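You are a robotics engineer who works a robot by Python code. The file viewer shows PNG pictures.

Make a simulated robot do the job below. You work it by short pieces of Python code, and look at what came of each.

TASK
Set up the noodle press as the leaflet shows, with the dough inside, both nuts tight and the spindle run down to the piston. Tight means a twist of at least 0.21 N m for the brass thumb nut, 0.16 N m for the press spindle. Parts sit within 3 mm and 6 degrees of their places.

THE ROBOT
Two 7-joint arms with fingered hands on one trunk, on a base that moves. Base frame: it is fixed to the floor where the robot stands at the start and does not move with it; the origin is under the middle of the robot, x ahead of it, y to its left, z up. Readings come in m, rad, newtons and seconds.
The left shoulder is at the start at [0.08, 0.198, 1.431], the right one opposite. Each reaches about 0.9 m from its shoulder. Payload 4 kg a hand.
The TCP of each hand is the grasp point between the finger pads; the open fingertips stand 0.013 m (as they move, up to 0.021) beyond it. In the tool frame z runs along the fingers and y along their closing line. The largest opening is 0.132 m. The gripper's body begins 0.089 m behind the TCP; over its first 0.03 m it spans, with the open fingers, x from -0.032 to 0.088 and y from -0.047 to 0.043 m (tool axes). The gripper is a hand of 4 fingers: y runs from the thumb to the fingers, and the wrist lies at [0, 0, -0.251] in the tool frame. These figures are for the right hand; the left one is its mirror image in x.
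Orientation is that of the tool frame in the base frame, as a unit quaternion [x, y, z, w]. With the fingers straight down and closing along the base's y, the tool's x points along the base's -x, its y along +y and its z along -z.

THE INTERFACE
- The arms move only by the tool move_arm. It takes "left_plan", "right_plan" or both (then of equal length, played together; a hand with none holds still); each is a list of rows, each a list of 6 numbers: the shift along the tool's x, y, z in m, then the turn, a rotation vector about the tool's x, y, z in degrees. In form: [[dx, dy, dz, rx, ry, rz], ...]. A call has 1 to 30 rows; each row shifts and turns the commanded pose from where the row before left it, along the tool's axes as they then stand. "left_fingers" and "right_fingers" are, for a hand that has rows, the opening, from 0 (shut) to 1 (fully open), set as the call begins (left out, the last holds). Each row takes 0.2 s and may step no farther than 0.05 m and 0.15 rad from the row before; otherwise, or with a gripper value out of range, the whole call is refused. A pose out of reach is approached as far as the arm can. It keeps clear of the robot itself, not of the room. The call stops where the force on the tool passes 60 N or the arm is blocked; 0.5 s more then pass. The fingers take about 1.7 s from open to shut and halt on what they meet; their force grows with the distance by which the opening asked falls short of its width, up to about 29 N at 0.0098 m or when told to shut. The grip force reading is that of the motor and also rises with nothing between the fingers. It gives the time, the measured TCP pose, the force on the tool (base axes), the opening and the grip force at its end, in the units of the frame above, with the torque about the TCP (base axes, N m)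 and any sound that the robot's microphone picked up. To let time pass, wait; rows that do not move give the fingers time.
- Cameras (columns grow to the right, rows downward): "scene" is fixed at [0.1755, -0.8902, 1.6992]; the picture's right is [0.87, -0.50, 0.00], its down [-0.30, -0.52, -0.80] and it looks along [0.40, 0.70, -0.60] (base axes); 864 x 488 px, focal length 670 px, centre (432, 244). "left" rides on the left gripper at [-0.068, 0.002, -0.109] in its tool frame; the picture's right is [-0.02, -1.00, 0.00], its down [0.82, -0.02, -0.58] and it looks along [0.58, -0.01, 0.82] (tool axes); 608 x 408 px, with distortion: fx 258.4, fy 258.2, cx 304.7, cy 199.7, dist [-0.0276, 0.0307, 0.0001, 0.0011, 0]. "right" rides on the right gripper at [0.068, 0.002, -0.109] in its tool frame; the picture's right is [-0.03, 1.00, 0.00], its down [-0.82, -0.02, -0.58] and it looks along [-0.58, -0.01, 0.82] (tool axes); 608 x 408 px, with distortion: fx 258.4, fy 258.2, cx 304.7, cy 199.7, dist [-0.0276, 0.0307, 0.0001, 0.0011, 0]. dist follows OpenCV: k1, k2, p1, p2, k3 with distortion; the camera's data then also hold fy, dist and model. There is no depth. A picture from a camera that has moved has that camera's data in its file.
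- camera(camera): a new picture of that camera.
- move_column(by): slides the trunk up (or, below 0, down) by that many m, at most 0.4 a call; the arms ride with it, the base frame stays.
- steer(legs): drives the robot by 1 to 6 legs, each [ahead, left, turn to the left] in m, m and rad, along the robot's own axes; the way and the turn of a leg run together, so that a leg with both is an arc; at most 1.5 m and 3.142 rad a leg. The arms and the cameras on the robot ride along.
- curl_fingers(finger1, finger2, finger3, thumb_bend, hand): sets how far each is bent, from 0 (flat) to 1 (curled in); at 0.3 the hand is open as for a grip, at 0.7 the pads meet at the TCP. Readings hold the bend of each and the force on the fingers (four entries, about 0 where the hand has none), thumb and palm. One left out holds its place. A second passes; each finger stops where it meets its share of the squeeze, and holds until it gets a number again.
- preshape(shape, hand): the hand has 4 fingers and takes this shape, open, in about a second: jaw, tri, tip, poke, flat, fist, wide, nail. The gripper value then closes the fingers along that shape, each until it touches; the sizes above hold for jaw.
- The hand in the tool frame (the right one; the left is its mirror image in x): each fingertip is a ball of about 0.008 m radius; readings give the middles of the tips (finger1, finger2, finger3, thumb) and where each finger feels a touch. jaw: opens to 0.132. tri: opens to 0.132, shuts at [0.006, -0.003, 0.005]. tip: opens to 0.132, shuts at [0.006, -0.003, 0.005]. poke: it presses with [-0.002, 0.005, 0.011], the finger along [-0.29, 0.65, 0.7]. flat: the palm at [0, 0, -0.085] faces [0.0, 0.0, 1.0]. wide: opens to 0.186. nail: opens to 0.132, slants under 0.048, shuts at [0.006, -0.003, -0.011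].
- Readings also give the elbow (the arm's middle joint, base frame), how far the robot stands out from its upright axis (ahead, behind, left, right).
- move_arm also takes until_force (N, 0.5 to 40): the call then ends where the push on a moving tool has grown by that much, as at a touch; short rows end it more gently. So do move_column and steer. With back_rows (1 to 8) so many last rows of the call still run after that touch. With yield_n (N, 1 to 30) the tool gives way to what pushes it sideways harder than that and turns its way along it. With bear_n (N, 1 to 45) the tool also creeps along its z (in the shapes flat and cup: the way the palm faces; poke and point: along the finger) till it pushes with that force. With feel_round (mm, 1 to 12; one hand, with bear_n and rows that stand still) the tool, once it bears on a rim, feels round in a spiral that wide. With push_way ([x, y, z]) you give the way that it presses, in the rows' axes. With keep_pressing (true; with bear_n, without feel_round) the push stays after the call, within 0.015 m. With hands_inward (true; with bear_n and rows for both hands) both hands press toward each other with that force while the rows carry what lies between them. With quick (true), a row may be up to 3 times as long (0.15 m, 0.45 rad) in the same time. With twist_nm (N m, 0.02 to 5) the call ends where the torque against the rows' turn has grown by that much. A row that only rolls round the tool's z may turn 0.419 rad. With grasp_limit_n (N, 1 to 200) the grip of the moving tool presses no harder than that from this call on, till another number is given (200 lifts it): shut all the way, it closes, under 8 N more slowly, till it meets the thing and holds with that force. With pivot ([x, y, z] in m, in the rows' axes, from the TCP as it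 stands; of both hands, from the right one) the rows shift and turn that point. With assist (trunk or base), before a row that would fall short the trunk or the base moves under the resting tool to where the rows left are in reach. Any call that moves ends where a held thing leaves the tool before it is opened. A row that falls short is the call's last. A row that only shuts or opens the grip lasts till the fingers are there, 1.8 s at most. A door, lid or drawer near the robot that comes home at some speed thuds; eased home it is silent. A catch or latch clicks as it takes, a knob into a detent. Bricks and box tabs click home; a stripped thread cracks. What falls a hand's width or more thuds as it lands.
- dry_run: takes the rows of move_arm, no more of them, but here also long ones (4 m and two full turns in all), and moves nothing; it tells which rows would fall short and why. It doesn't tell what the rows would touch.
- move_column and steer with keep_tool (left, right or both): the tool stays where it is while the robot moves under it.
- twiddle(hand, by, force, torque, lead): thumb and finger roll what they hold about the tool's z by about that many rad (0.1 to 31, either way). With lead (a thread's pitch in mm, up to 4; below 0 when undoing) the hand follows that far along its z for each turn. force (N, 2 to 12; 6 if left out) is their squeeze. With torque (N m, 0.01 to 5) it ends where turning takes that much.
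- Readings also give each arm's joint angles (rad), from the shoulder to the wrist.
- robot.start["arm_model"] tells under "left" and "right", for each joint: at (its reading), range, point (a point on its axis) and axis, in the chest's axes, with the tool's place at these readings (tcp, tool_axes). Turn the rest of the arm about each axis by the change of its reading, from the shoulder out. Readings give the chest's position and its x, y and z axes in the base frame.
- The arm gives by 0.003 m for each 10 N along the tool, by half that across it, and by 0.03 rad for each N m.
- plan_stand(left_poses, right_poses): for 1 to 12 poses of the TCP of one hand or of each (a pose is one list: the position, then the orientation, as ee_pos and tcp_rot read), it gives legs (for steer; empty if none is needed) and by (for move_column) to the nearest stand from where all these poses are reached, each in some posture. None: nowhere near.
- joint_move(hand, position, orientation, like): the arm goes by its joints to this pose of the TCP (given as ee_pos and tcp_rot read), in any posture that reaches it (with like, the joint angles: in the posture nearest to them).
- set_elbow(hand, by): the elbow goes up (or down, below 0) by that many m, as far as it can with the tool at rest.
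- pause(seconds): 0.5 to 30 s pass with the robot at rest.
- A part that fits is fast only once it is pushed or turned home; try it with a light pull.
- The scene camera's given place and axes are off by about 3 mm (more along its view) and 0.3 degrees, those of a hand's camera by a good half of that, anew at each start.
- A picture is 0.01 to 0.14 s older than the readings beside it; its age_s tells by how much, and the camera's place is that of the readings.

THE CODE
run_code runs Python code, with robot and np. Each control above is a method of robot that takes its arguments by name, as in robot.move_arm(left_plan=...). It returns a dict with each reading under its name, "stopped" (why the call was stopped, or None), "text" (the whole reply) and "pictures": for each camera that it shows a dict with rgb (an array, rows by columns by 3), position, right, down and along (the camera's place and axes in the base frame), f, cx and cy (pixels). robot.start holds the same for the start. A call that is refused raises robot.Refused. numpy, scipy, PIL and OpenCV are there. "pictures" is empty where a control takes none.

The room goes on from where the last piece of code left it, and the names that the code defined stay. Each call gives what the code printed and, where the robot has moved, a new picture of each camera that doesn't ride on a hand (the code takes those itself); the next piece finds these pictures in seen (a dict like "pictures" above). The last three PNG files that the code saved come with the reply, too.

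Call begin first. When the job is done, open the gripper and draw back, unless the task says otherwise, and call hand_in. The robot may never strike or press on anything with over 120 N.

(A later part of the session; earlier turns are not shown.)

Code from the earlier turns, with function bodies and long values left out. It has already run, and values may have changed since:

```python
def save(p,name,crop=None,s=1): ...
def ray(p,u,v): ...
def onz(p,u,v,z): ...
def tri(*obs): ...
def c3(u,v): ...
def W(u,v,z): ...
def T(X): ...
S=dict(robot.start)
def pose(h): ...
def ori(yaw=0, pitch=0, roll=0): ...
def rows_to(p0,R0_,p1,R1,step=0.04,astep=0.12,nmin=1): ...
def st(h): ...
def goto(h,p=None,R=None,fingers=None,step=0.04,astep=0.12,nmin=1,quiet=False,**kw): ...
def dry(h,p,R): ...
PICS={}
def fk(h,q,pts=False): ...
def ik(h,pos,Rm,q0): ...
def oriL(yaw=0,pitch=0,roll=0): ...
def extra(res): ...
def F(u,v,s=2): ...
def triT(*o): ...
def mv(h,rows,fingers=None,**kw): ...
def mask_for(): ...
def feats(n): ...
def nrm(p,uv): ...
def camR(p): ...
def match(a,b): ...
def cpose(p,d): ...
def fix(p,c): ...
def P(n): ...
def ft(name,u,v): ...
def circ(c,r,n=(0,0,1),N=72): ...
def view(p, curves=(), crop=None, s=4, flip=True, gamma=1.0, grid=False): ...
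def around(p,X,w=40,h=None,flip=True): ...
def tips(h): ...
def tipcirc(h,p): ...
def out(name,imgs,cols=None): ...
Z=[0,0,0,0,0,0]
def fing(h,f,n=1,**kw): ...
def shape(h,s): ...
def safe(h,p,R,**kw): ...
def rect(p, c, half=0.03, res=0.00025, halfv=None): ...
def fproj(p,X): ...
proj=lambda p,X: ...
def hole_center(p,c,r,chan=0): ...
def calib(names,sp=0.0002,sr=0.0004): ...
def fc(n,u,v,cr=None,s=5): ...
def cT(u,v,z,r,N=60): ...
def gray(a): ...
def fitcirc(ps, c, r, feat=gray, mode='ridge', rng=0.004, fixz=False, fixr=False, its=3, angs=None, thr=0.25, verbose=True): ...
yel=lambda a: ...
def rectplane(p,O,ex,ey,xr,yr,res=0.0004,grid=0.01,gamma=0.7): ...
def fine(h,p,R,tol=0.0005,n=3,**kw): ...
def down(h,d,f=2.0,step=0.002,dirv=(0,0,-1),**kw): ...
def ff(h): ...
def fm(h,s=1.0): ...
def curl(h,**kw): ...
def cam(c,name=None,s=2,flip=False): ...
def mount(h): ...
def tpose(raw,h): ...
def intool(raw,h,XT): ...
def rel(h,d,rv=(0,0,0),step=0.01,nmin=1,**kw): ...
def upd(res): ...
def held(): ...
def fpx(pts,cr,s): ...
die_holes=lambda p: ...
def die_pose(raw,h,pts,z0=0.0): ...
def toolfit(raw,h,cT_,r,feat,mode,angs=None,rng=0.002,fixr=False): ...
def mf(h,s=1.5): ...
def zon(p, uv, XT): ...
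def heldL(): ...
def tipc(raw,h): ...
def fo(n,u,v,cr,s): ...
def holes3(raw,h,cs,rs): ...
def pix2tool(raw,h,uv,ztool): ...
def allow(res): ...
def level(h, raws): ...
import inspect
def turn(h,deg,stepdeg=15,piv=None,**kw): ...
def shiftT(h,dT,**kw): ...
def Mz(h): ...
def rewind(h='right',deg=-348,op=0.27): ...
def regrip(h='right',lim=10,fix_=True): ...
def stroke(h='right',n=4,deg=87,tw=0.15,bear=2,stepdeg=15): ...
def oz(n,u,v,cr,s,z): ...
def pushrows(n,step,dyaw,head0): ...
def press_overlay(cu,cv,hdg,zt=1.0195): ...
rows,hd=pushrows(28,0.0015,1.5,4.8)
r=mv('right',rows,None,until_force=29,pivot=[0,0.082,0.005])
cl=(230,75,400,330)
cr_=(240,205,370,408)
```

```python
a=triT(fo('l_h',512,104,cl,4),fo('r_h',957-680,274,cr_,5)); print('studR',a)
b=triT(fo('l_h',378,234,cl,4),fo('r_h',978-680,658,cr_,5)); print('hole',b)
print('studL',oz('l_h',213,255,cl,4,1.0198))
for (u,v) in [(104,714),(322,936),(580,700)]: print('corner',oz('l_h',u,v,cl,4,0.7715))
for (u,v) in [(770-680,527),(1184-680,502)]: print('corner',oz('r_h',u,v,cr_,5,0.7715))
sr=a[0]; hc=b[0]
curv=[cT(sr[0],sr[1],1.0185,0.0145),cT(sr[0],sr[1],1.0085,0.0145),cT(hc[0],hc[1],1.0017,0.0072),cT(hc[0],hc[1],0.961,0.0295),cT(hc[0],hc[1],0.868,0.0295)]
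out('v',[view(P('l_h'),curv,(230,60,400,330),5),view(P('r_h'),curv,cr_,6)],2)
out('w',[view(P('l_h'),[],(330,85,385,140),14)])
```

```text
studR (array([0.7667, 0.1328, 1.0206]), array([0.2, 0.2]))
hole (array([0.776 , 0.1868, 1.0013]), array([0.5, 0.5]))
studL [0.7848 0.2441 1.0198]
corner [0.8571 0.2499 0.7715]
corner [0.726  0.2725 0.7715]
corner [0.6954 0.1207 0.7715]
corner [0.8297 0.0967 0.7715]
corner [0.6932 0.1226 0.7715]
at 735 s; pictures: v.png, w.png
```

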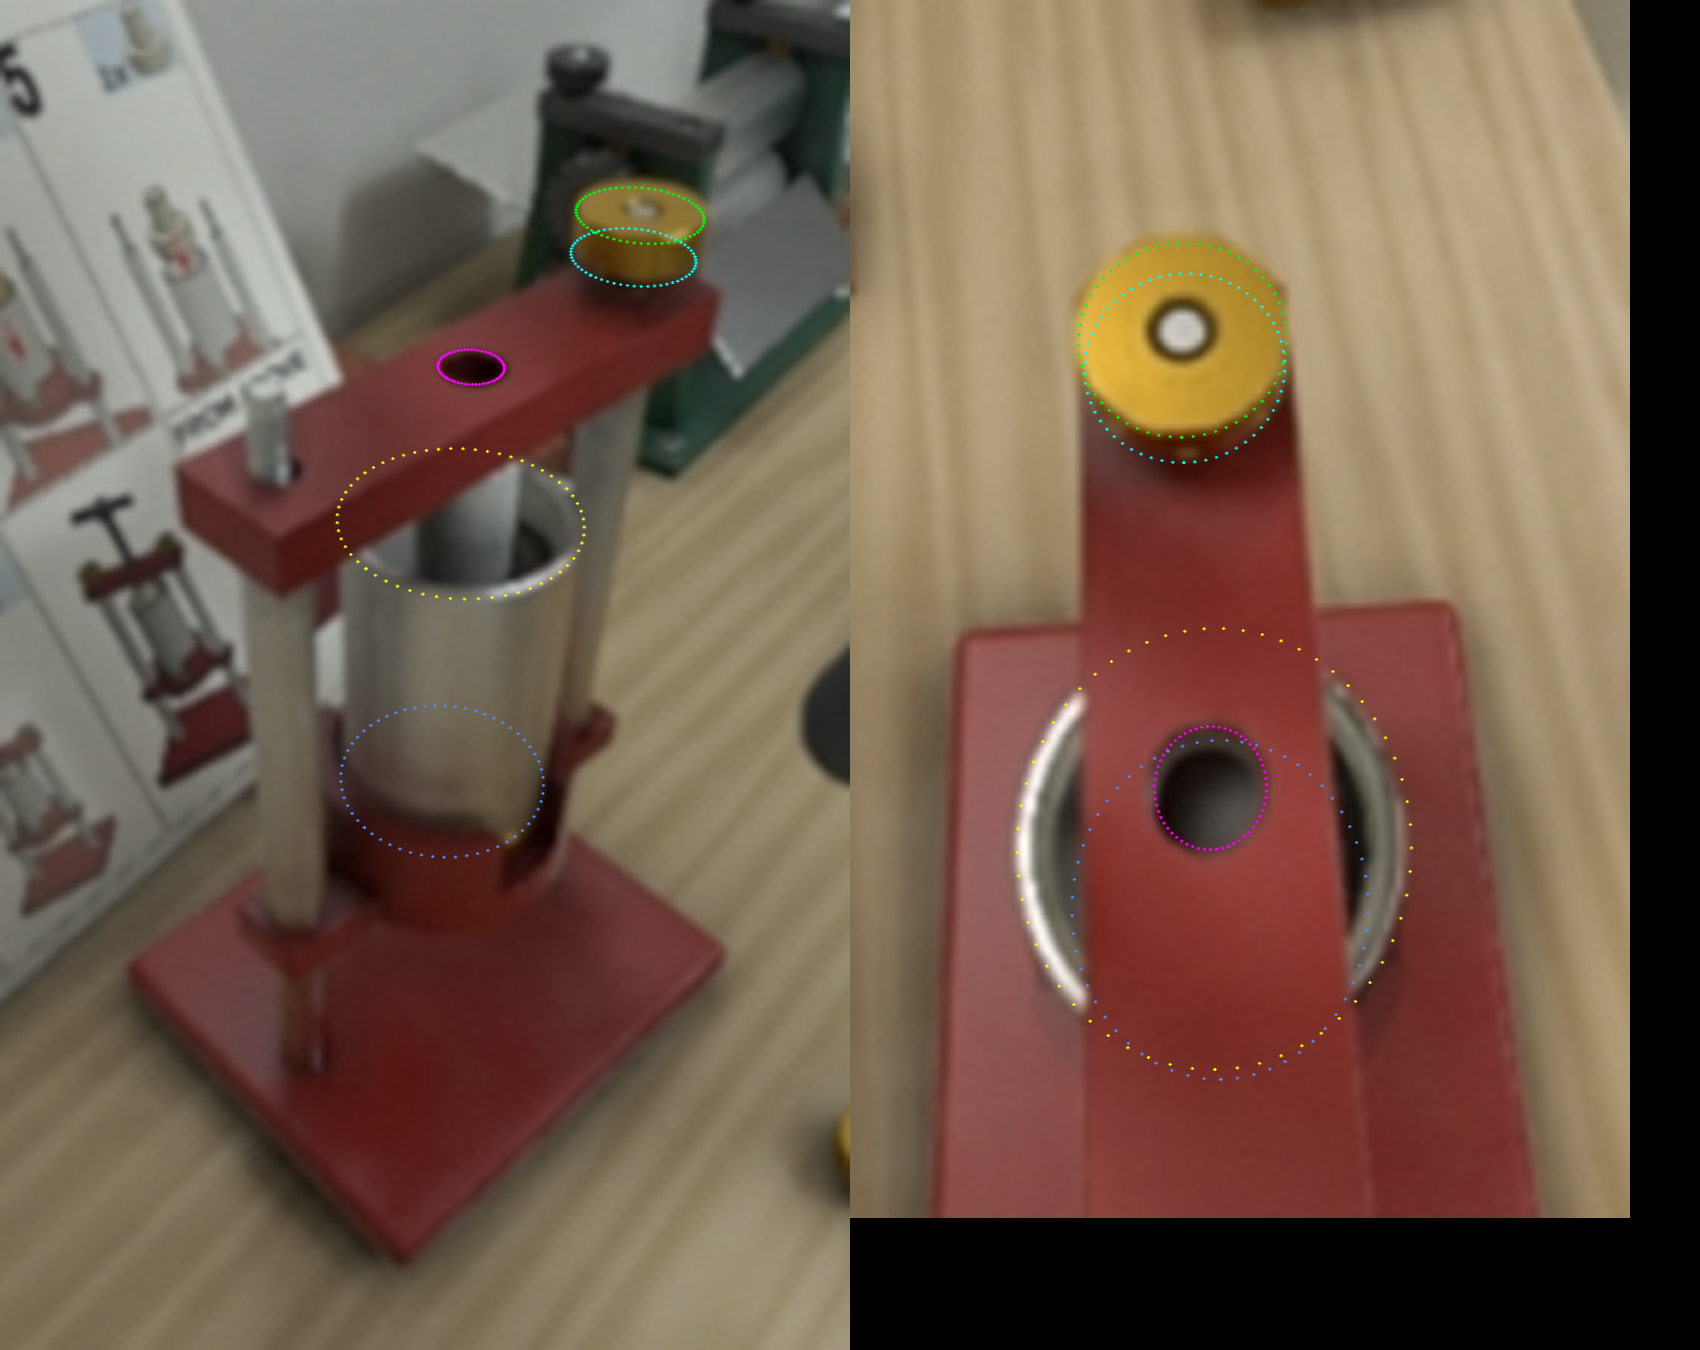

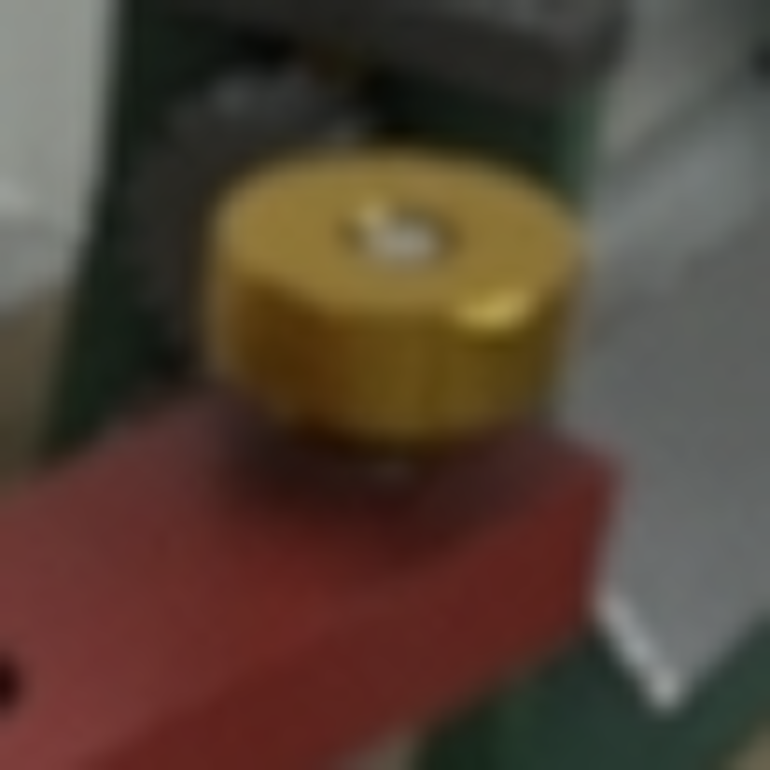

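```python
SR=np.array([0.7667,0.1328,1.0203]); SL=np.array([0.7850,0.2430,1.0200]); HC=np.array([0.7759,0.1877,1.0015])
def wind(h,deg,stepdeg=20):
    n=int(np.ceil(abs(deg)/stepdeg))
    r=mv(h,[[0,0,0,0,0,deg/n]]*n,None,twist_nm=0.25)
    return r
safe('right',W(SR[0],SR[1],1.07),ori(-114,0),fingers=0.3)
safe('right',W(SR[0],SR[1],1.034),ori(-114,0),step=0.01)
print(extra(S) if False else S["right joints allow a turn about the tool's z of"])
PICS['r_i']=cam('right')
import cv2
def proj1(p,X):
    return np.ravel(proj(p,np.array([X]))) if 'proj' in globals() else None
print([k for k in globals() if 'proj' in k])
out('v',[view(P('r_i'),[cT(SR[0],SR[1],1.020,0.015),cT(SR[0],SR[1],1.020,0.003)],(240,160,370,300),7)])
```

```text
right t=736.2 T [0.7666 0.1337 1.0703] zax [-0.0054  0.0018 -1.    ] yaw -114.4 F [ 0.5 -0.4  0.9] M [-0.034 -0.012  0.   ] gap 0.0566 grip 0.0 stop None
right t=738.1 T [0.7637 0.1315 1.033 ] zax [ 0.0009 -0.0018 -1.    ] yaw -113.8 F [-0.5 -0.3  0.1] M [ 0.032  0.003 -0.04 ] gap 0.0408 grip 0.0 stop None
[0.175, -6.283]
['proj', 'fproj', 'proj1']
at 738 s; pictures: scene, v.png
```

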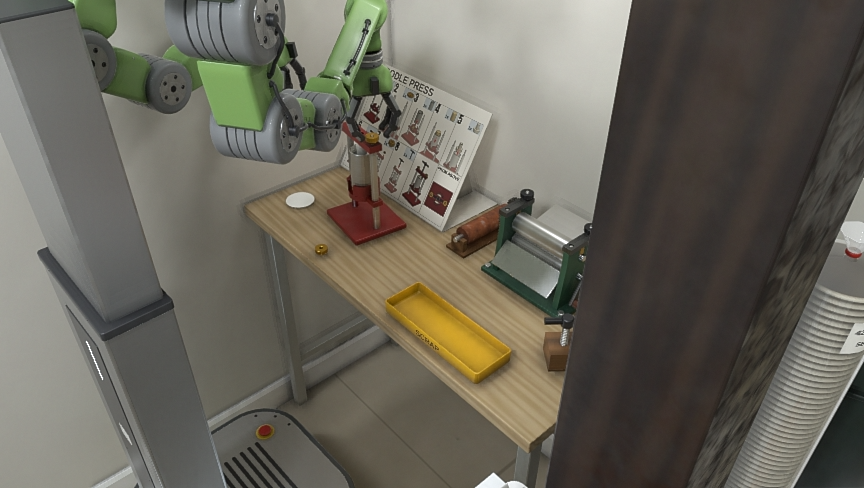

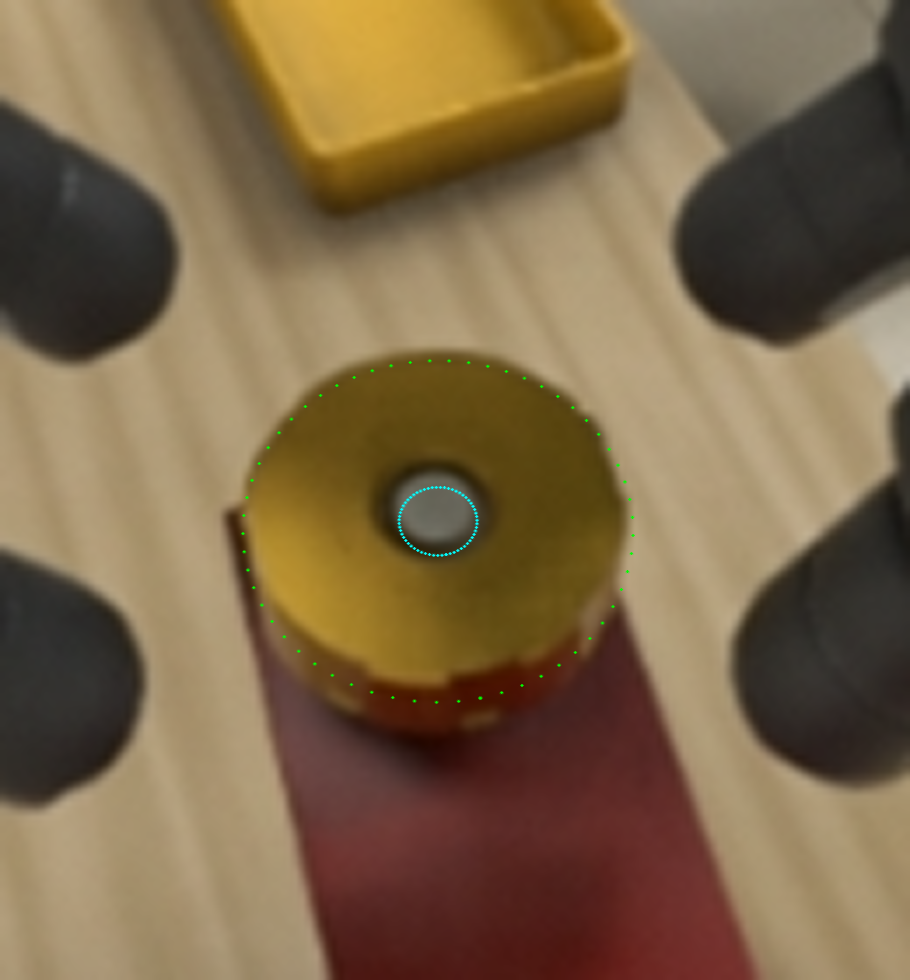

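```python
def find_tip(raw,XT,rad=11):
    p=fix(raw,'r')
    uv=np.ravel(proj(p,np.array([W(*XT)])))
    img=raw['rgb'].astype(float)
    u0,v0=int(round(uv[0])),int(round(uv[1]))
    sub=img[v0-rad:v0+rad+1,u0-rad:u0+rad+1]
    b=sub[...,2]; rr=sub[...,0]
    sc=np.where(b/(rr+1)>0.7,b,0)
    thr=0.6*sc.max()
    m=(sc>thr).astype(np.uint8)
    n,lab,stats,cen=cv2.connectedComponentsWithStats(m)
    k=1+np.argmax(stats[1:,4])
    u=cen[k][0]+u0-rad; v=cen[k][1]+v0-rad
    X=T(onz(p,u,v,XT[2]))
    return X,(u,v),stats[k,4]
def centre_on(XT,z=None,show=True):
    raw=cam('right'); PICS['r_t']=raw
    X,uv,a=find_tip(raw,XT)
    tc=T(np.array(S['right_ee_pos']))
    d=X-tc
    print('tip',np.round(X,4),'px',np.round(uv,1),'area',a,'offset',np.round(d[:2]*1000,1),'tcp z',round(tc[2],4))
    return d,tc
shiftT('right',(0.001,0,0.007))
wind('right',-348); st('right'); print(S["right joints allow a turn about the tool's z of"])
d,tc=centre_on(SR)
shiftT('right',(d[0],d[1],-0.008))
d,tc=centre_on(SR)
shiftT('right',(d[0],d[1],0))
down('right',tc[2]-1.0215,2.5,0.002)
d,tc=centre_on(SR)
out('v',[view(P('r_t'),[cT(SR[0],SR[1],1.020,0.015),cT(SR[0],SR[1],1.020,0.003)],(240,160,370,280),6)])
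```

```text
right t=743.5 T [0.7664 0.1299 1.04  ] zax [ 0.0014 -0.0037 -1.    ] yaw -125.7 F [ 0.9 -0.1 -0.3] M [ 0.017 -0.014  0.03 ] gap 0.041 grip 0.1 stop None
[6.283, -0.349]
tip [0.7672 0.1318 1.0203] px [301.6 168.1] area 79 offset [0.8 1.9] tcp z 1.04
tip [0.7675 0.1325 1.0203] px [303.9 179.2] area 83 offset [-0.6  0. ] tcp z 1.033
right t=746.5 T [0.7672 0.1324 1.0203] zax [ 0.0014 -0.0037 -1.    ] yaw -125.8 F [-0.9 -0.6 -0.1] M [-0.034 -0.012  0.01 ] gap 0.041 grip 0.1 stop None
tip [0.7667 0.1327 1.0203] px [304.5 190.5] area 92 offset [-0.5  0.3] tcp z 1.0203
at 747 s; pictures: scene, v.png
```

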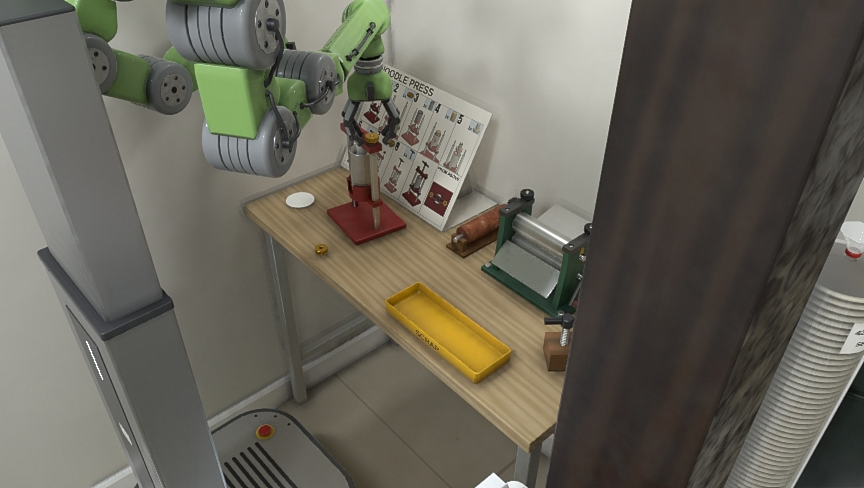

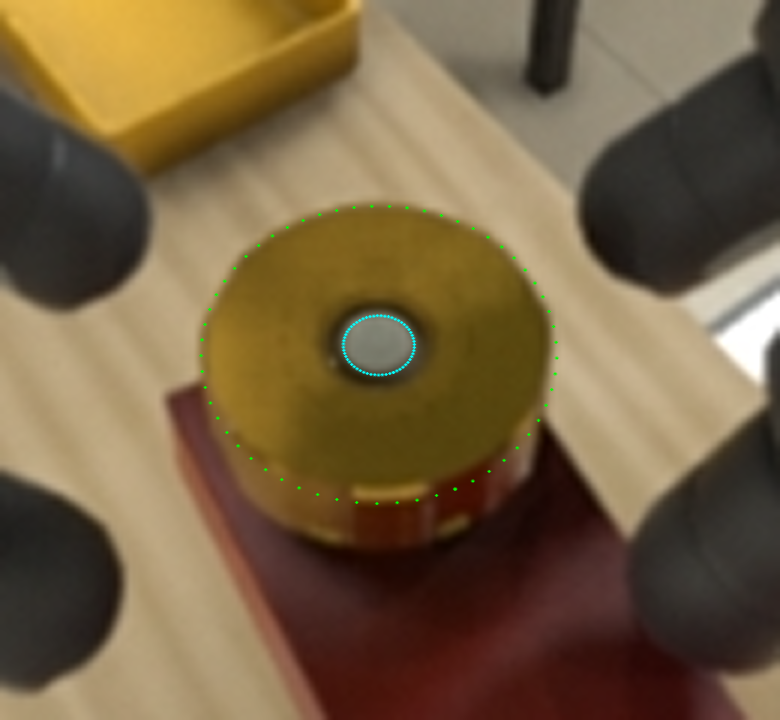

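```python
def FT(h='right'):
    f=np.array(S[h+'_wrist_force']); return T(f)-T(np.zeros(3))
def stroke2(n=4,deg=87,tw=0.15,pitch=0.00125,stepdeg=15,h='right',maxside=7):
    tot=0
    for k in range(n):
        m=int(np.ceil(deg/stepdeg))
        y0=yawT(h)
        r=mv(h,[[0,0,pitch*deg/360/m,0,0,deg/m]]*m,None,twist_nm=tw)
        tot+=(y0-yawT(h)+90)%360-90
        st(h)
        f=FT(h)
        if r['stopped']: print('turned',round(tot)); return 'stop'
        if np.hypot(f[0],f[1])>maxside or abs(f[2])>8: print('turned',round(tot)); return 'force'
    print('turned',round(tot))
    return 'ok'
def yawT(h):
    p,R=pose(h); x=R.as_matrix()[:,0]; xt=T(x)-T(np.zeros(3))
    return np.degrees(np.arctan2(-xt[1],-xt[0]))
regrip()
res=stroke2(); print(res); ff('right'); mf('right',0.6)
if res=='ok':
    fing('right',0.3,2)
    PICS['r_j']=cam('right')
    shiftT('right',(0,0,0.016)); st('right')
    PICS['l_j']=cam('left')
    out('v',[view(P('r_j'),[],(240,160,370,280),6),view(P('l_j'),[],(330,75,385,140),11)],2)
```

```text
mean F(T) [ 0.93 -0.53  0.11] M [-0.041 -0.    -0.01 ]
right t=749.7 T [0.7673 0.1321 1.0198] zax [ 0.0002 -0.0063 -1.    ] yaw -125.8 F [ 1.  -0.  -0.5] M [-0.041 -0.    -0.01 ] gap 0.0051 grip 7.0 stop None
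right tips [[0.0181, 0.0056, 0.0041], [-0.0185, 0.0099, 0.0037], [-0.0179, -0.0114, 0.0053], [0.019, -0.0058, 0.0031]] ff [0.1, 5.3, 5.9, 0.1, 0.0, 0.0] bend [0.71, 0.69, 0.68, 0.69]
right t=751.3 T [0.7647 0.1331 1.0191] zax [-0.0026 -0.0011 -1.    ] yaw 147.2 F [-2.8 -0.1  0.2] M [-0.073 -0.003  0.01 ] gap 0.0024 grip 9.8 stop None
right t=752.9 T [0.7646 0.1328 1.0192] zax [-0.0021 -0.0053 -1.    ] yaw 59.8 F [-4.8 -1.4  0.9] M [-0.054  0.075  0.04 ] gap 0.0001 grip 10.3 stop None
right t=754.8 T [0.7648 0.1343 1.0189] zax [ 0.0031 -0.0033 -1.    ] yaw -27.2 F [-3.2  0.1  0.2] M [-0.012 -0.007  0.03 ] gap 0.0 grip 10.0 stop None
right t=756.4 T [0.7655 0.1318 1.0177] zax [ 0.0018 -0.0036 -1.    ] yaw -113.8 F [-2.1 -1.   0.9] M [-0.014 -0.017  0.03 ] gap 0.0 grip 8.4 stop None
turned 348
ok
right tips [[0.0181, 0.0024, 0.0042], [-0.018, 0.0056, 0.0044], [-0.0174, -0.0071, 0.0056], [0.0181, -0.0041, 0.004]] ff [14.6, 9.5, 15.3, 0.0, 7.3, 0.0] bend [0.72, 0.71, 0.71, 0.71]
mean F(T) [-2.26 -1.34  0.35] M [-0.02   0.046 -0.01 ]
right t=758.7 T [0.767  0.1336 1.0344] zax [ 0.0009 -0.0018 -1.    ] yaw -113.6 F [0.4 0.1 0.4] M [-0.014 -0.017  0.01 ] gap 0.0404 grip 0.0 stop None
at 759 s; pictures: scene, v.png
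```

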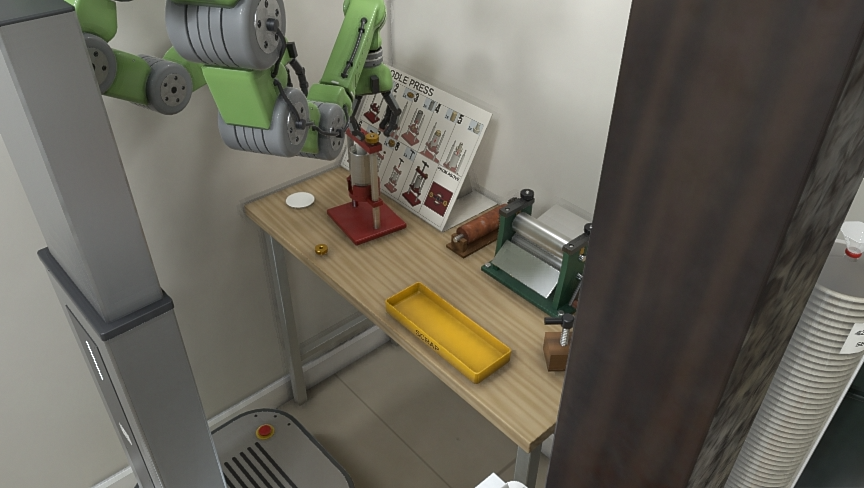

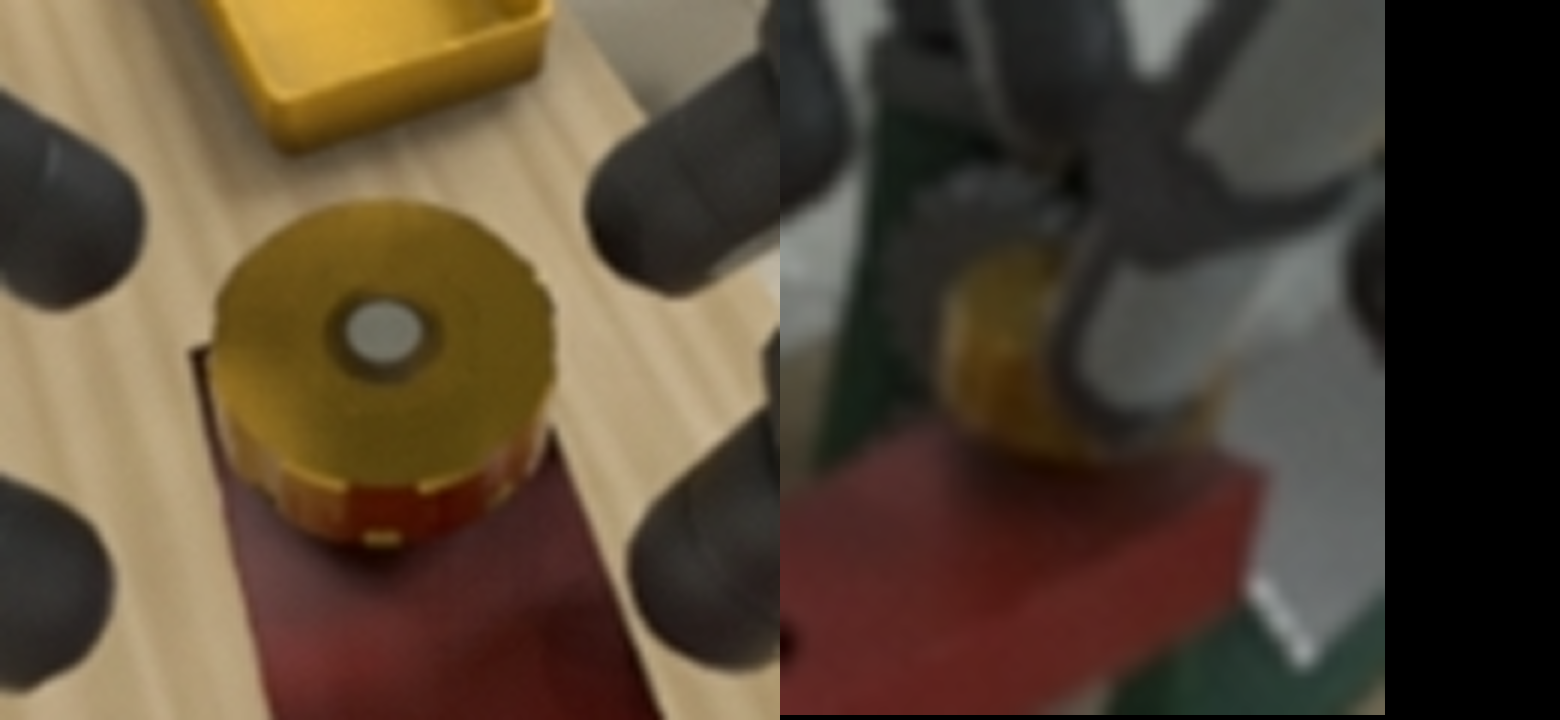

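```python
def approach(XT,zg,back=-348):
    if back:
        r=wind('right',back)
        if r['stopped']: print('WIND STOP'); st('right'); return False
    d,tc=centre_on(XT)
    if np.hypot(d[0],d[1])>0.005: return False
    shiftT('right',(d[0],d[1],0))
    r=down('right',tc[2]-zg-0.003,2.5,0.002)
    if S['stopped']: return False
    d,tc=centre_on(XT)
    if np.hypot(d[0],d[1])>0.003: return False
    shiftT('right',(0.7*d[0],0.7*d[1],float(np.clip(zg-tc[2],-0.004,0.002))))
    d,tc=centre_on(XT)
    return True
def cycle(XT,zg,tw=0.15,pitch=0.00125,**kw):
    if not approach(XT,zg): return 'approach'
    regrip()
    res=stroke2(tw=tw,pitch=pitch,**kw); ff('right'); mf('right',0.6)
    if res=='ok':
        fing('right',0.3,2)
        PICS['r_j']=cam('right')
        shiftT('right',(0,0,0.017)); st('right')
    else: PICS['r_j']=cam('right')
    PICS['l_j']=cam('left')
    return res
res=cycle(SR,1.020); print(res)
out('v',[view(P('r_j'),[],(240,160,370,280),6),view(P('l_j'),[],(330,75,385,140),11)],2)
```

```text
tip [0.7665 0.1328 1.0203] px [303.9 175.6] area 80 offset [0.4 1.2] tcp z 1.0347
right t=764.8 T [0.7661 0.1343 1.0235] zax [ 0.0007 -0.0019 -1.    ] yaw -125.9 F [ 0.1  0.6 -0.2] M [ 0.049 -0.012  0.   ] gap 0.0404 grip 0.2 stop None
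tip [0.7672 0.1332 1.0203] px [303.9 190.1] area 87 offset [ 1.1 -1. ] tcp z 1.0235
tip [0.7671 0.1325 1.0203] px [302.2 193.2] area 94 offset [-1.6  0.5] tcp z 1.0201
mean F(T) [-2.16 -2.62 -0.01] M [ 0.01  -0.044  0.05 ]
mean F(T) [-2.4  -1.12  0.01] M [ 0.07  -0.007  0.03 ]
right t=769.9 T [0.7671 0.1315 1.0182] zax [ 0.0007 -0.0019 -1.    ] yaw -125.9 F [-1.8 -1.2 -0.1] M [ 0.07  -0.007  0.03 ] gap 0.0 grip 10.0 stop None
right tips [[0.0177, 0.0048, 0.0039], [-0.0182, 0.0047, 0.0038], [-0.019, -0.01, 0.0043], [0.019, -0.006, 0.0042]] ff [0.0, 8.1, 6.8, 0.0, 13.9, 0.0] bend [0.71, 0.71, 0.69, 0.7]
right t=771.6 T [0.7644 0.1319 1.018 ] zax [-0.0018  0.0008 -1.    ] yaw 147.0 F [-7.1 -2.2  1.1] M [-0.025  0.026  0.08 ] gap 0.0 grip 9.7 stop None
turned 87
right tips [[0.018, 0.0058, 0.0048], [-0.0175, 0.0063, 0.0048], [-0.0181, -0.0095, 0.0036], [0.0188, -0.005, 0.0047]] ff [0.1, 11.5, 7.2, 0.1, 0.0, 0.0] bend [0.71, 0.71, 0.7, 0.7]
mean F(T) [-7.82 -3.18  0.5 ] M [-0.034  0.029  0.05 ]
force
at 772 s; pictures: scene, v.png
```

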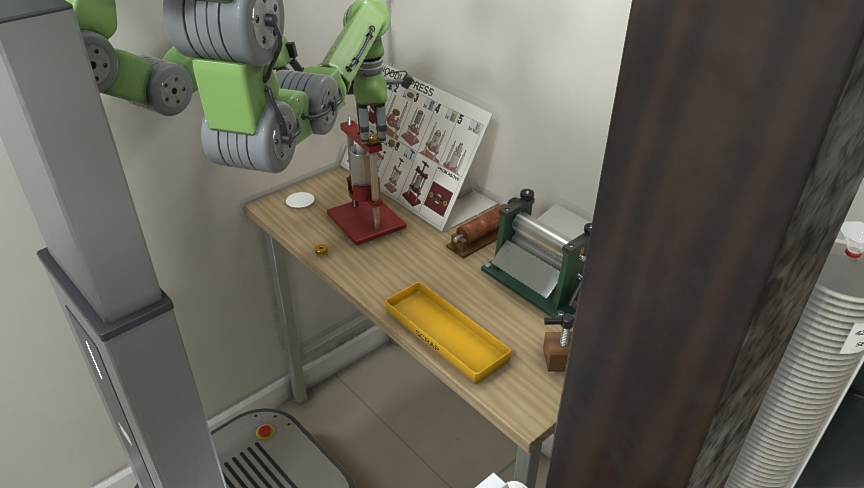

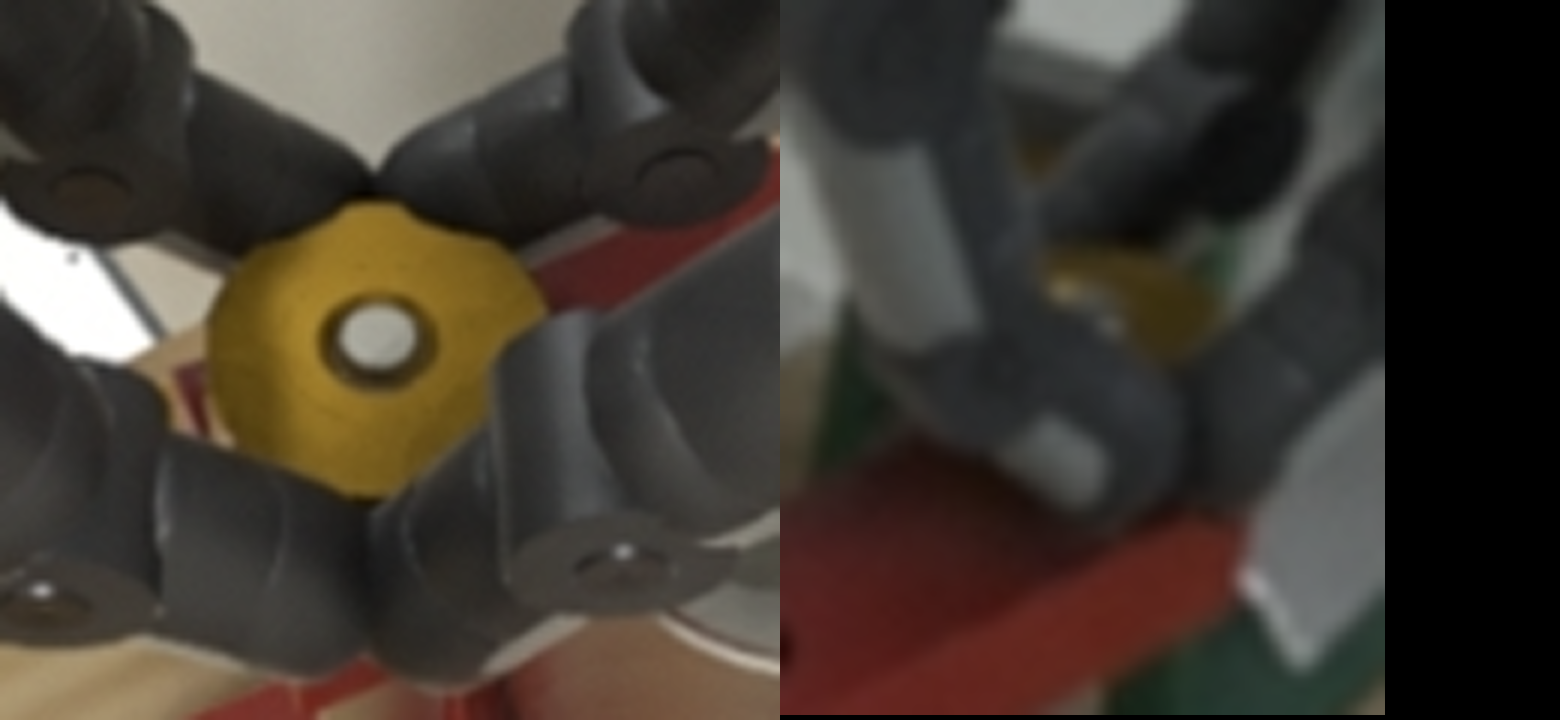

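```python
def relieve(h='right',gain=0.00025,tol=1.8,n=3,z=False):
    for i in range(n):
        r=upd(robot.pause(seconds=0.5))
        f=np.array(S[h+'_mean force']); f=T(f)-T(np.zeros(3))
        if np.hypot(f[0],f[1])<tol and (not z or abs(f[2])<2.5): break
        d=np.clip(f*gain,-0.0015,0.0015)
        shiftT(h,(d[0],d[1],d[2] if z else 0))
    print('  relieved',np.round(f,1),'after',i)
    return f
def stroke2(n=4,deg=87,tw=0.15,pitch=0.00125,stepdeg=15,h='right',maxside=11):
    tot=0
    for k in range(n):
        m=int(np.ceil(deg/stepdeg))
        y0=yawT(h)
        r=mv(h,[[0,0,pitch*deg/360/m,0,0,deg/m]]*m,None,twist_nm=tw)
        tot+=(y0-yawT(h)+90)%360-90
        st(h)
        f=FT(h)
        if r['stopped']: print('turned',round(tot)); return 'stop'
        if np.hypot(f[0],f[1])>maxside or abs(f[2])>8: print('turned',round(tot)); return 'force'
        if np.hypot(f[0],f[1])>2.8 and k<n-1: relieve(h,n=2)
    print('turned',round(tot))
    return 'ok'
relieve(); ff('right')
res=stroke2(n=3); ff('right'); mf('right',0.6)
if res=='ok':
    fing('right',0.3,2)
    PICS['r_j']=cam('right')
    shiftT('right',(0,0,0.017)); st('right')
else: PICS['r_j']=cam('right')
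PICS['l_j']=cam('left'); print(res)
out('v',[view(P('r_j'),[],(240,160,370,280),6),view(P('l_j'),[],(330,75,385,140),11)],2)
```

```text
relieved [-2.2 -0.9  0.1] after 2
right tips [[0.018, 0.0058, 0.0048], [-0.0181, 0.0046, 0.0053], [-0.0181, -0.0095, 0.0036], [0.0188, -0.005, 0.0047]] ff [0.1, 9.4, 7.2, 0.0, 0.0, 0.0] bend [0.71, 0.71, 0.7, 0.7]
right t=776.9 T [0.7623 0.1339 1.0182] zax [-0.0026  0.001  -1.    ] yaw 60.1 F [-0.5  3.   0.3] M [-0.017  0.014  0.07 ] gap 0.0 grip 10.3 stop None
  relieved [-1.1  3.4  0.1] after 1
right t=780.6 T [0.7649 0.1326 1.0168] zax [ 0.0077  0.0036 -1.    ] yaw -26.9 F [ 3.8  3.2 -0.4] M [ 0.039 -0.009  0.04 ] gap 0.0 grip 9.7 stop None
  relieved [ 2.7  0.9 -0.1] after 1
right t=784.3 T [0.7665 0.1317 1.0166] zax [-0.0027 -0.0036 -1.    ] yaw -114.4 F [ 1.8 -4.4  1. ] M [-0.024 -0.015  0.06 ] gap 0.0 grip 9.7 stop None
turned 262
right tips [[0.0181, 0.0046, 0.0044], [-0.0181, 0.0034, 0.0036], [-0.0182, -0.008, 0.0031], [0.0206, -0.0015, 0.0043]] ff [0.0, 14.3, 8.1, 0.0, 0.0, 0.0] bend [0.72, 0.72, 0.71, 0.7]
mean F(T) [ 1.67 -4.03  0.69] M [-0.017 -0.027  0.06 ]
right t=788.0 T [0.7653 0.133  1.0337] zax [ 0.0027 -0.0009 -1.    ] yaw -114.2 F [ 0.  -0.3 -0.4] M [-0.002 -0.01   0.   ] gap 0.0397 grip 0.1 stop None
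ok
at 788 s; pictures: scene, v.png
```

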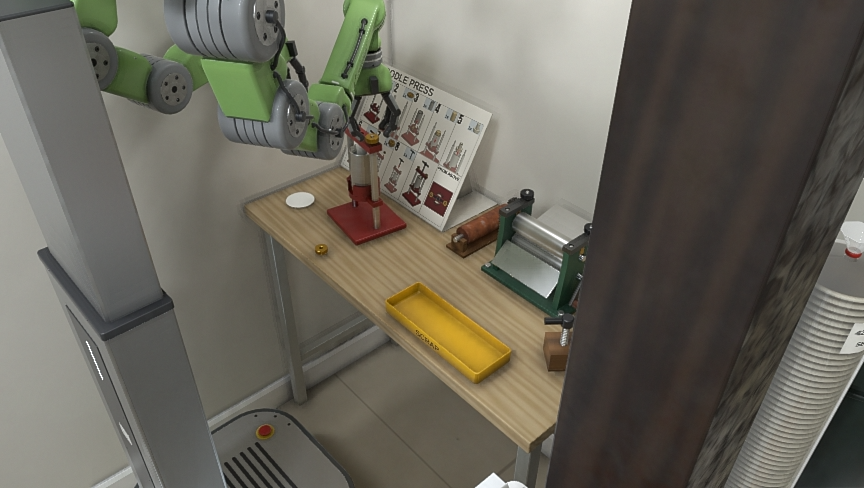

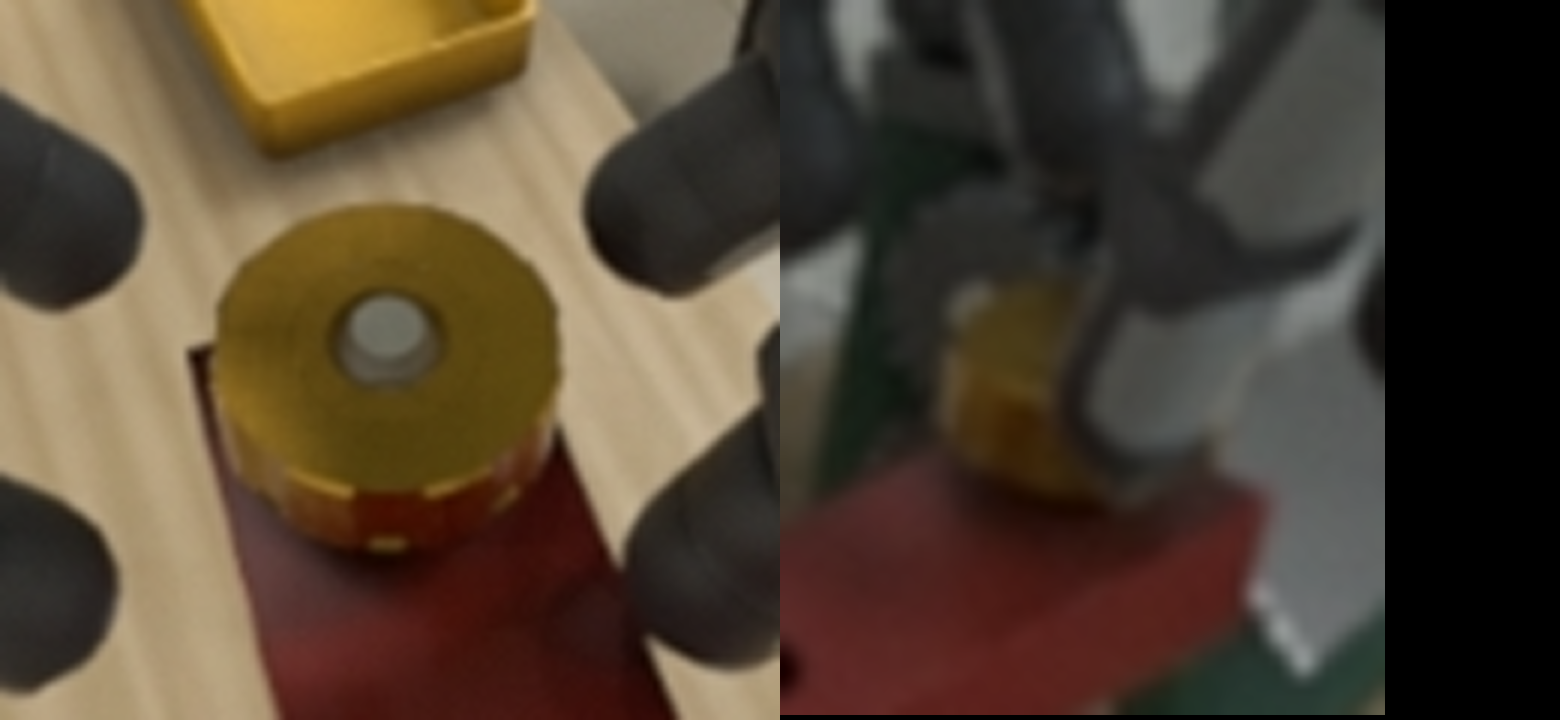

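```python
def approach(XT,zg,back=-348):
    if back:
        r=wind('right',back)
        if r['stopped']: print('WIND STOP'); st('right'); return False
    d,tc=centre_on(XT)
    if np.hypot(d[0],d[1])>0.005: return False
    z0=tc[2]
    shiftT('right',(0.8*d[0],0.8*d[1],0)); z1=S['right_ee_pos'][2]
    r=down('right',(z0+z1)/2-zg,2.5,0.002)
    if S['stopped']: return False
    d,tc=centre_on(XT)
    if np.hypot(d[0],d[1])>0.003: return False
    if np.hypot(d[0],d[1])>0.0007:
        shiftT('right',(0.6*d[0],0.6*d[1],0)); d,tc=centre_on(XT)
    return True
def regrip(h='right',lim=14):
    mv(h,[Z]*4,0.0,grasp_limit_n=lim)
    relieve(h,n=2); st(h); ff(h)
res=cycle(SR,1.0200,pitch=0.001); print(res)
out('v',[view(P('r_j'),[],(240,160,370,280),6),view(P('l_j'),[],(330,75,385,140),11)],2)
```

```text
tip [0.7665 0.1341 1.0203] px [306.9 177. ] area 89 offset [1.1 0.7] tcp z 1.0335
right t=794.4 T [0.7643 0.1338 1.0216] zax [ 0.  0. -1.] yaw -125.8 F [-0.1 -0.6 -0.2] M [-0.007 -0.029  0.   ] gap 0.0397 grip 0.0 stop None
tip [0.7674 0.1334 1.0203] px [307.8 188.8] area 116 offset [ 3.1 -0.4] tcp z 1.0216
approach
at 794 s; pictures: scene, v.png
```

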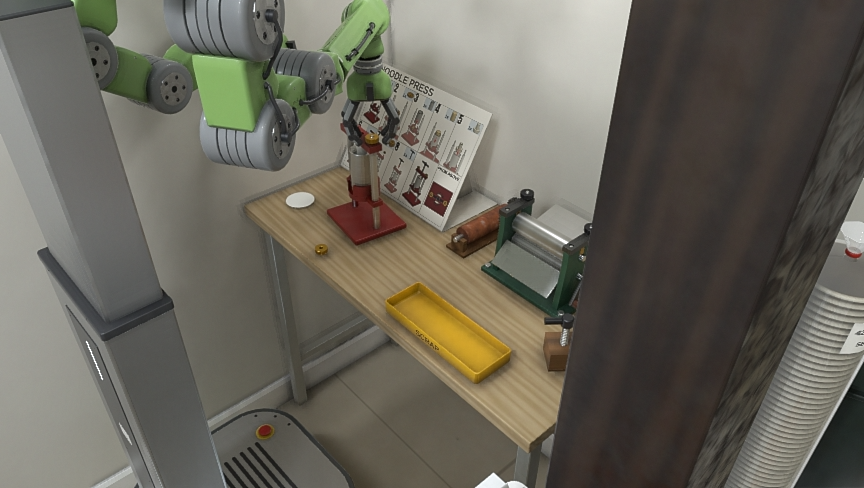

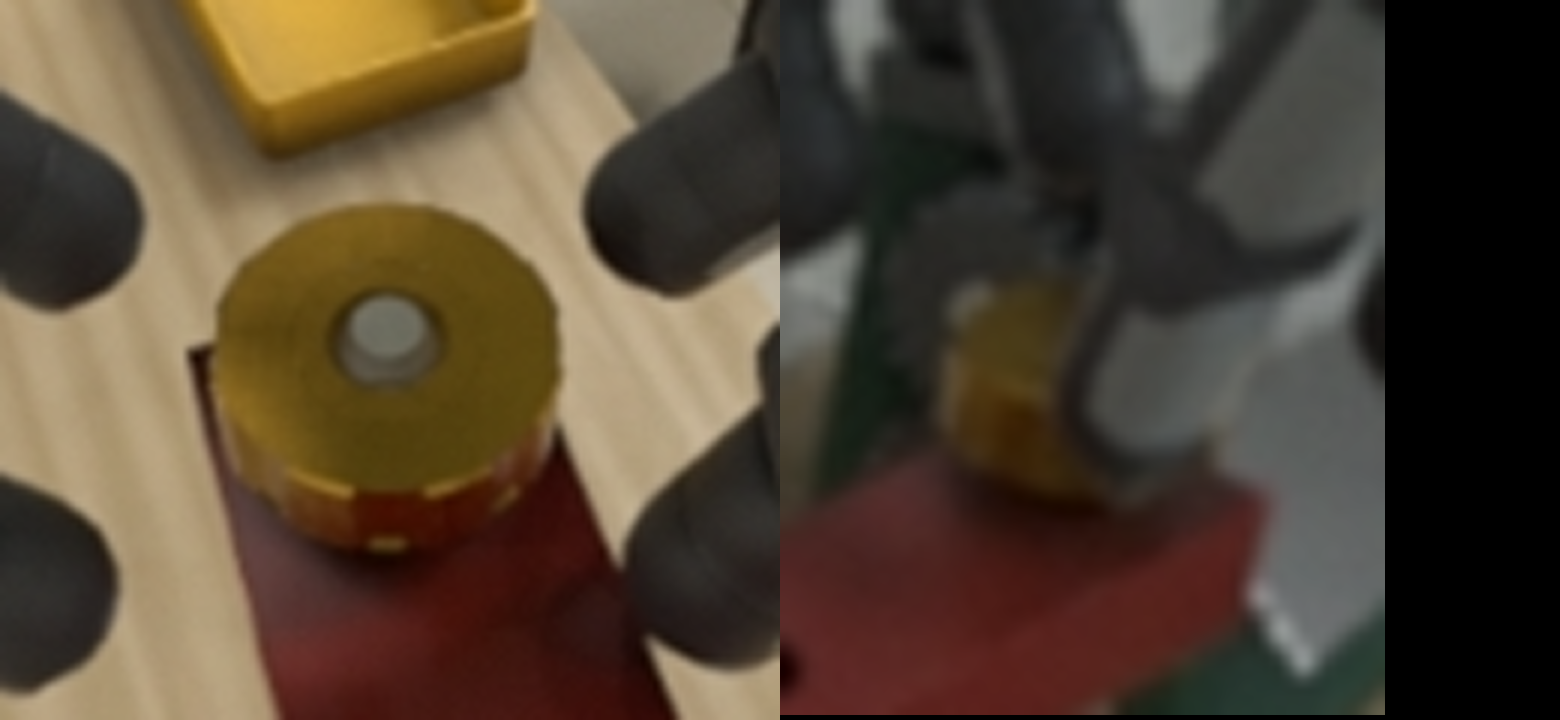

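```python
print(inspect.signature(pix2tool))
def centre_tool(XT,want=(0.0004,-0.0003)):
    raw=cam('right'); PICS['r_t']=raw
    X,uv,a=find_tip(raw,XT)
    tc=T(np.array(S['right_ee_pos']))
    zt=(tc[2]+T(np.array(tpose(raw,'right')[0]))[2])/2-XT[2]
    q=np.ravel(pix2tool(raw,'right',uv,zt))
    d=q[:2]-np.array(want)
    print('px',np.round(uv,1),'area',a,'in tool',np.round(q*1000,1),'tcp z',round(XT[2]+zt,4))
    return d,XT[2]+zt
for i in range(3):
    d,z=centre_tool(SR)
    if np.hypot(*d)<0.0005: break
    mv('right',[[0.8*d[0],0.8*d[1],0,0,0,0],Z],None)
```

```text
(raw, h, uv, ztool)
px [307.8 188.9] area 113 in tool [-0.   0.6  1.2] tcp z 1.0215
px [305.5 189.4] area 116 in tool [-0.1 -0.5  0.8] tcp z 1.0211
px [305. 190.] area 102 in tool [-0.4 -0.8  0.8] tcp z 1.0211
at 796 s; pictures: scene
```

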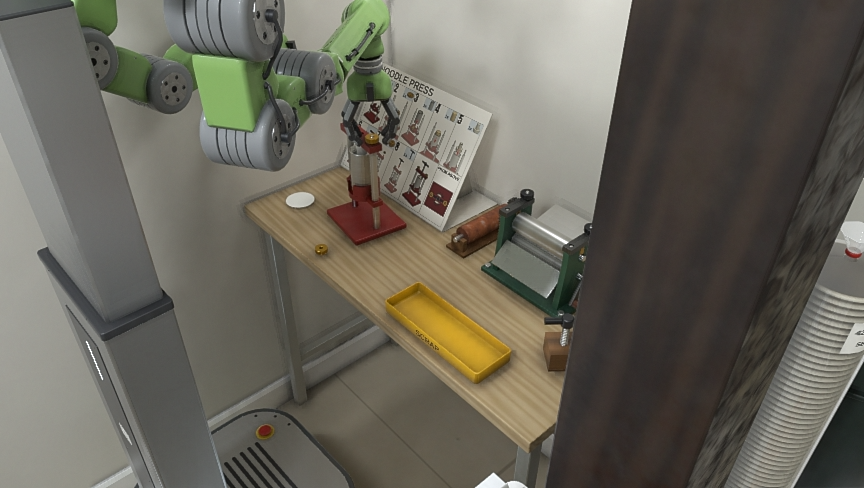

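```python
mv('right',[[0,0,0.0015,0,0,0],Z],None)
d,z=centre_tool(SR)
regrip(lim=14)
res=stroke2(pitch=0.001); ff('right'); mf('right',0.6)
if res=='ok':
    fing('right',0.3,2)
    PICS['r_j']=cam('right')
    shiftT('right',(0,0,0.017)); st('right')
else: PICS['r_j']=cam('right')
PICS['l_j']=cam('left'); print(res)
out('v',[view(P('r_j'),[],(240,160,370,280),6),view(P('l_j'),[],(330,75,385,140),11)],2)
```

```text
px [307.3 188.7] area 131 in tool [ 1.4  0.4 -0.9] tcp z 1.0194
  relieved [ 2.   0.1 -0.2] after 1
right t=802.2 T [0.766  0.1326 1.0184] zax [ 0.  0. -1.] yaw -125.8 F [-1.3 -0.3  0.6] M [0.034 0.012 0.01 ] gap 0.0 grip 9.9 stop None
right tips [[0.0186, 0.0042, 0.0039], [-0.0177, 0.0056, 0.0044], [-0.0177, -0.0059, 0.0045], [0.0198, -0.0041, 0.0049]] ff [11.2, 10.9, 11.4, 0.0, 9.2, 0.0] bend [0.72, 0.71, 0.71, 0.7]
right t=803.8 T [0.7658 0.1327 1.0181] zax [ 0.  0. -1.] yaw 146.6 F [-4.  -1.7  1.1] M [-0.029  0.007  0.02 ] gap 0.0 grip 14.2 stop None
  relieved [-2.9 -0.7 -0.3] after 1
  >> ['stopped in row 6 (right hand): the torque grew by the amount asked; the commanded pose is now the measured one']
right t=808.2 T [0.7637 0.1324 1.0173] zax [ 0.0034 -0.0029 -1.    ] yaw 60.4 F [-0.5  1.  -0.2] M [-0.068  0.058  0.15 ] gap 0.0 grip 14.0 stop stopped in row 6 (right hand): the torque grew by the amount asked; the commanded pose is now the measured one
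turned 174
right tips [[0.0184, 0.0024, 0.0042], [-0.0181, 0.006, 0.0054], [-0.0178, -0.0025, 0.0032], [0.0204, -0.0042, 0.0037]] ff [26.8, 14.5, 20.4, 0.1, 0.0, 0.0] bend [0.72, 0.71, 0.72, 0.7]
mean F(T) [0.09 1.37 0.12] M [-0.034  0.029  0.21 ]
stop
at 809 s; pictures: scene, v.png
```

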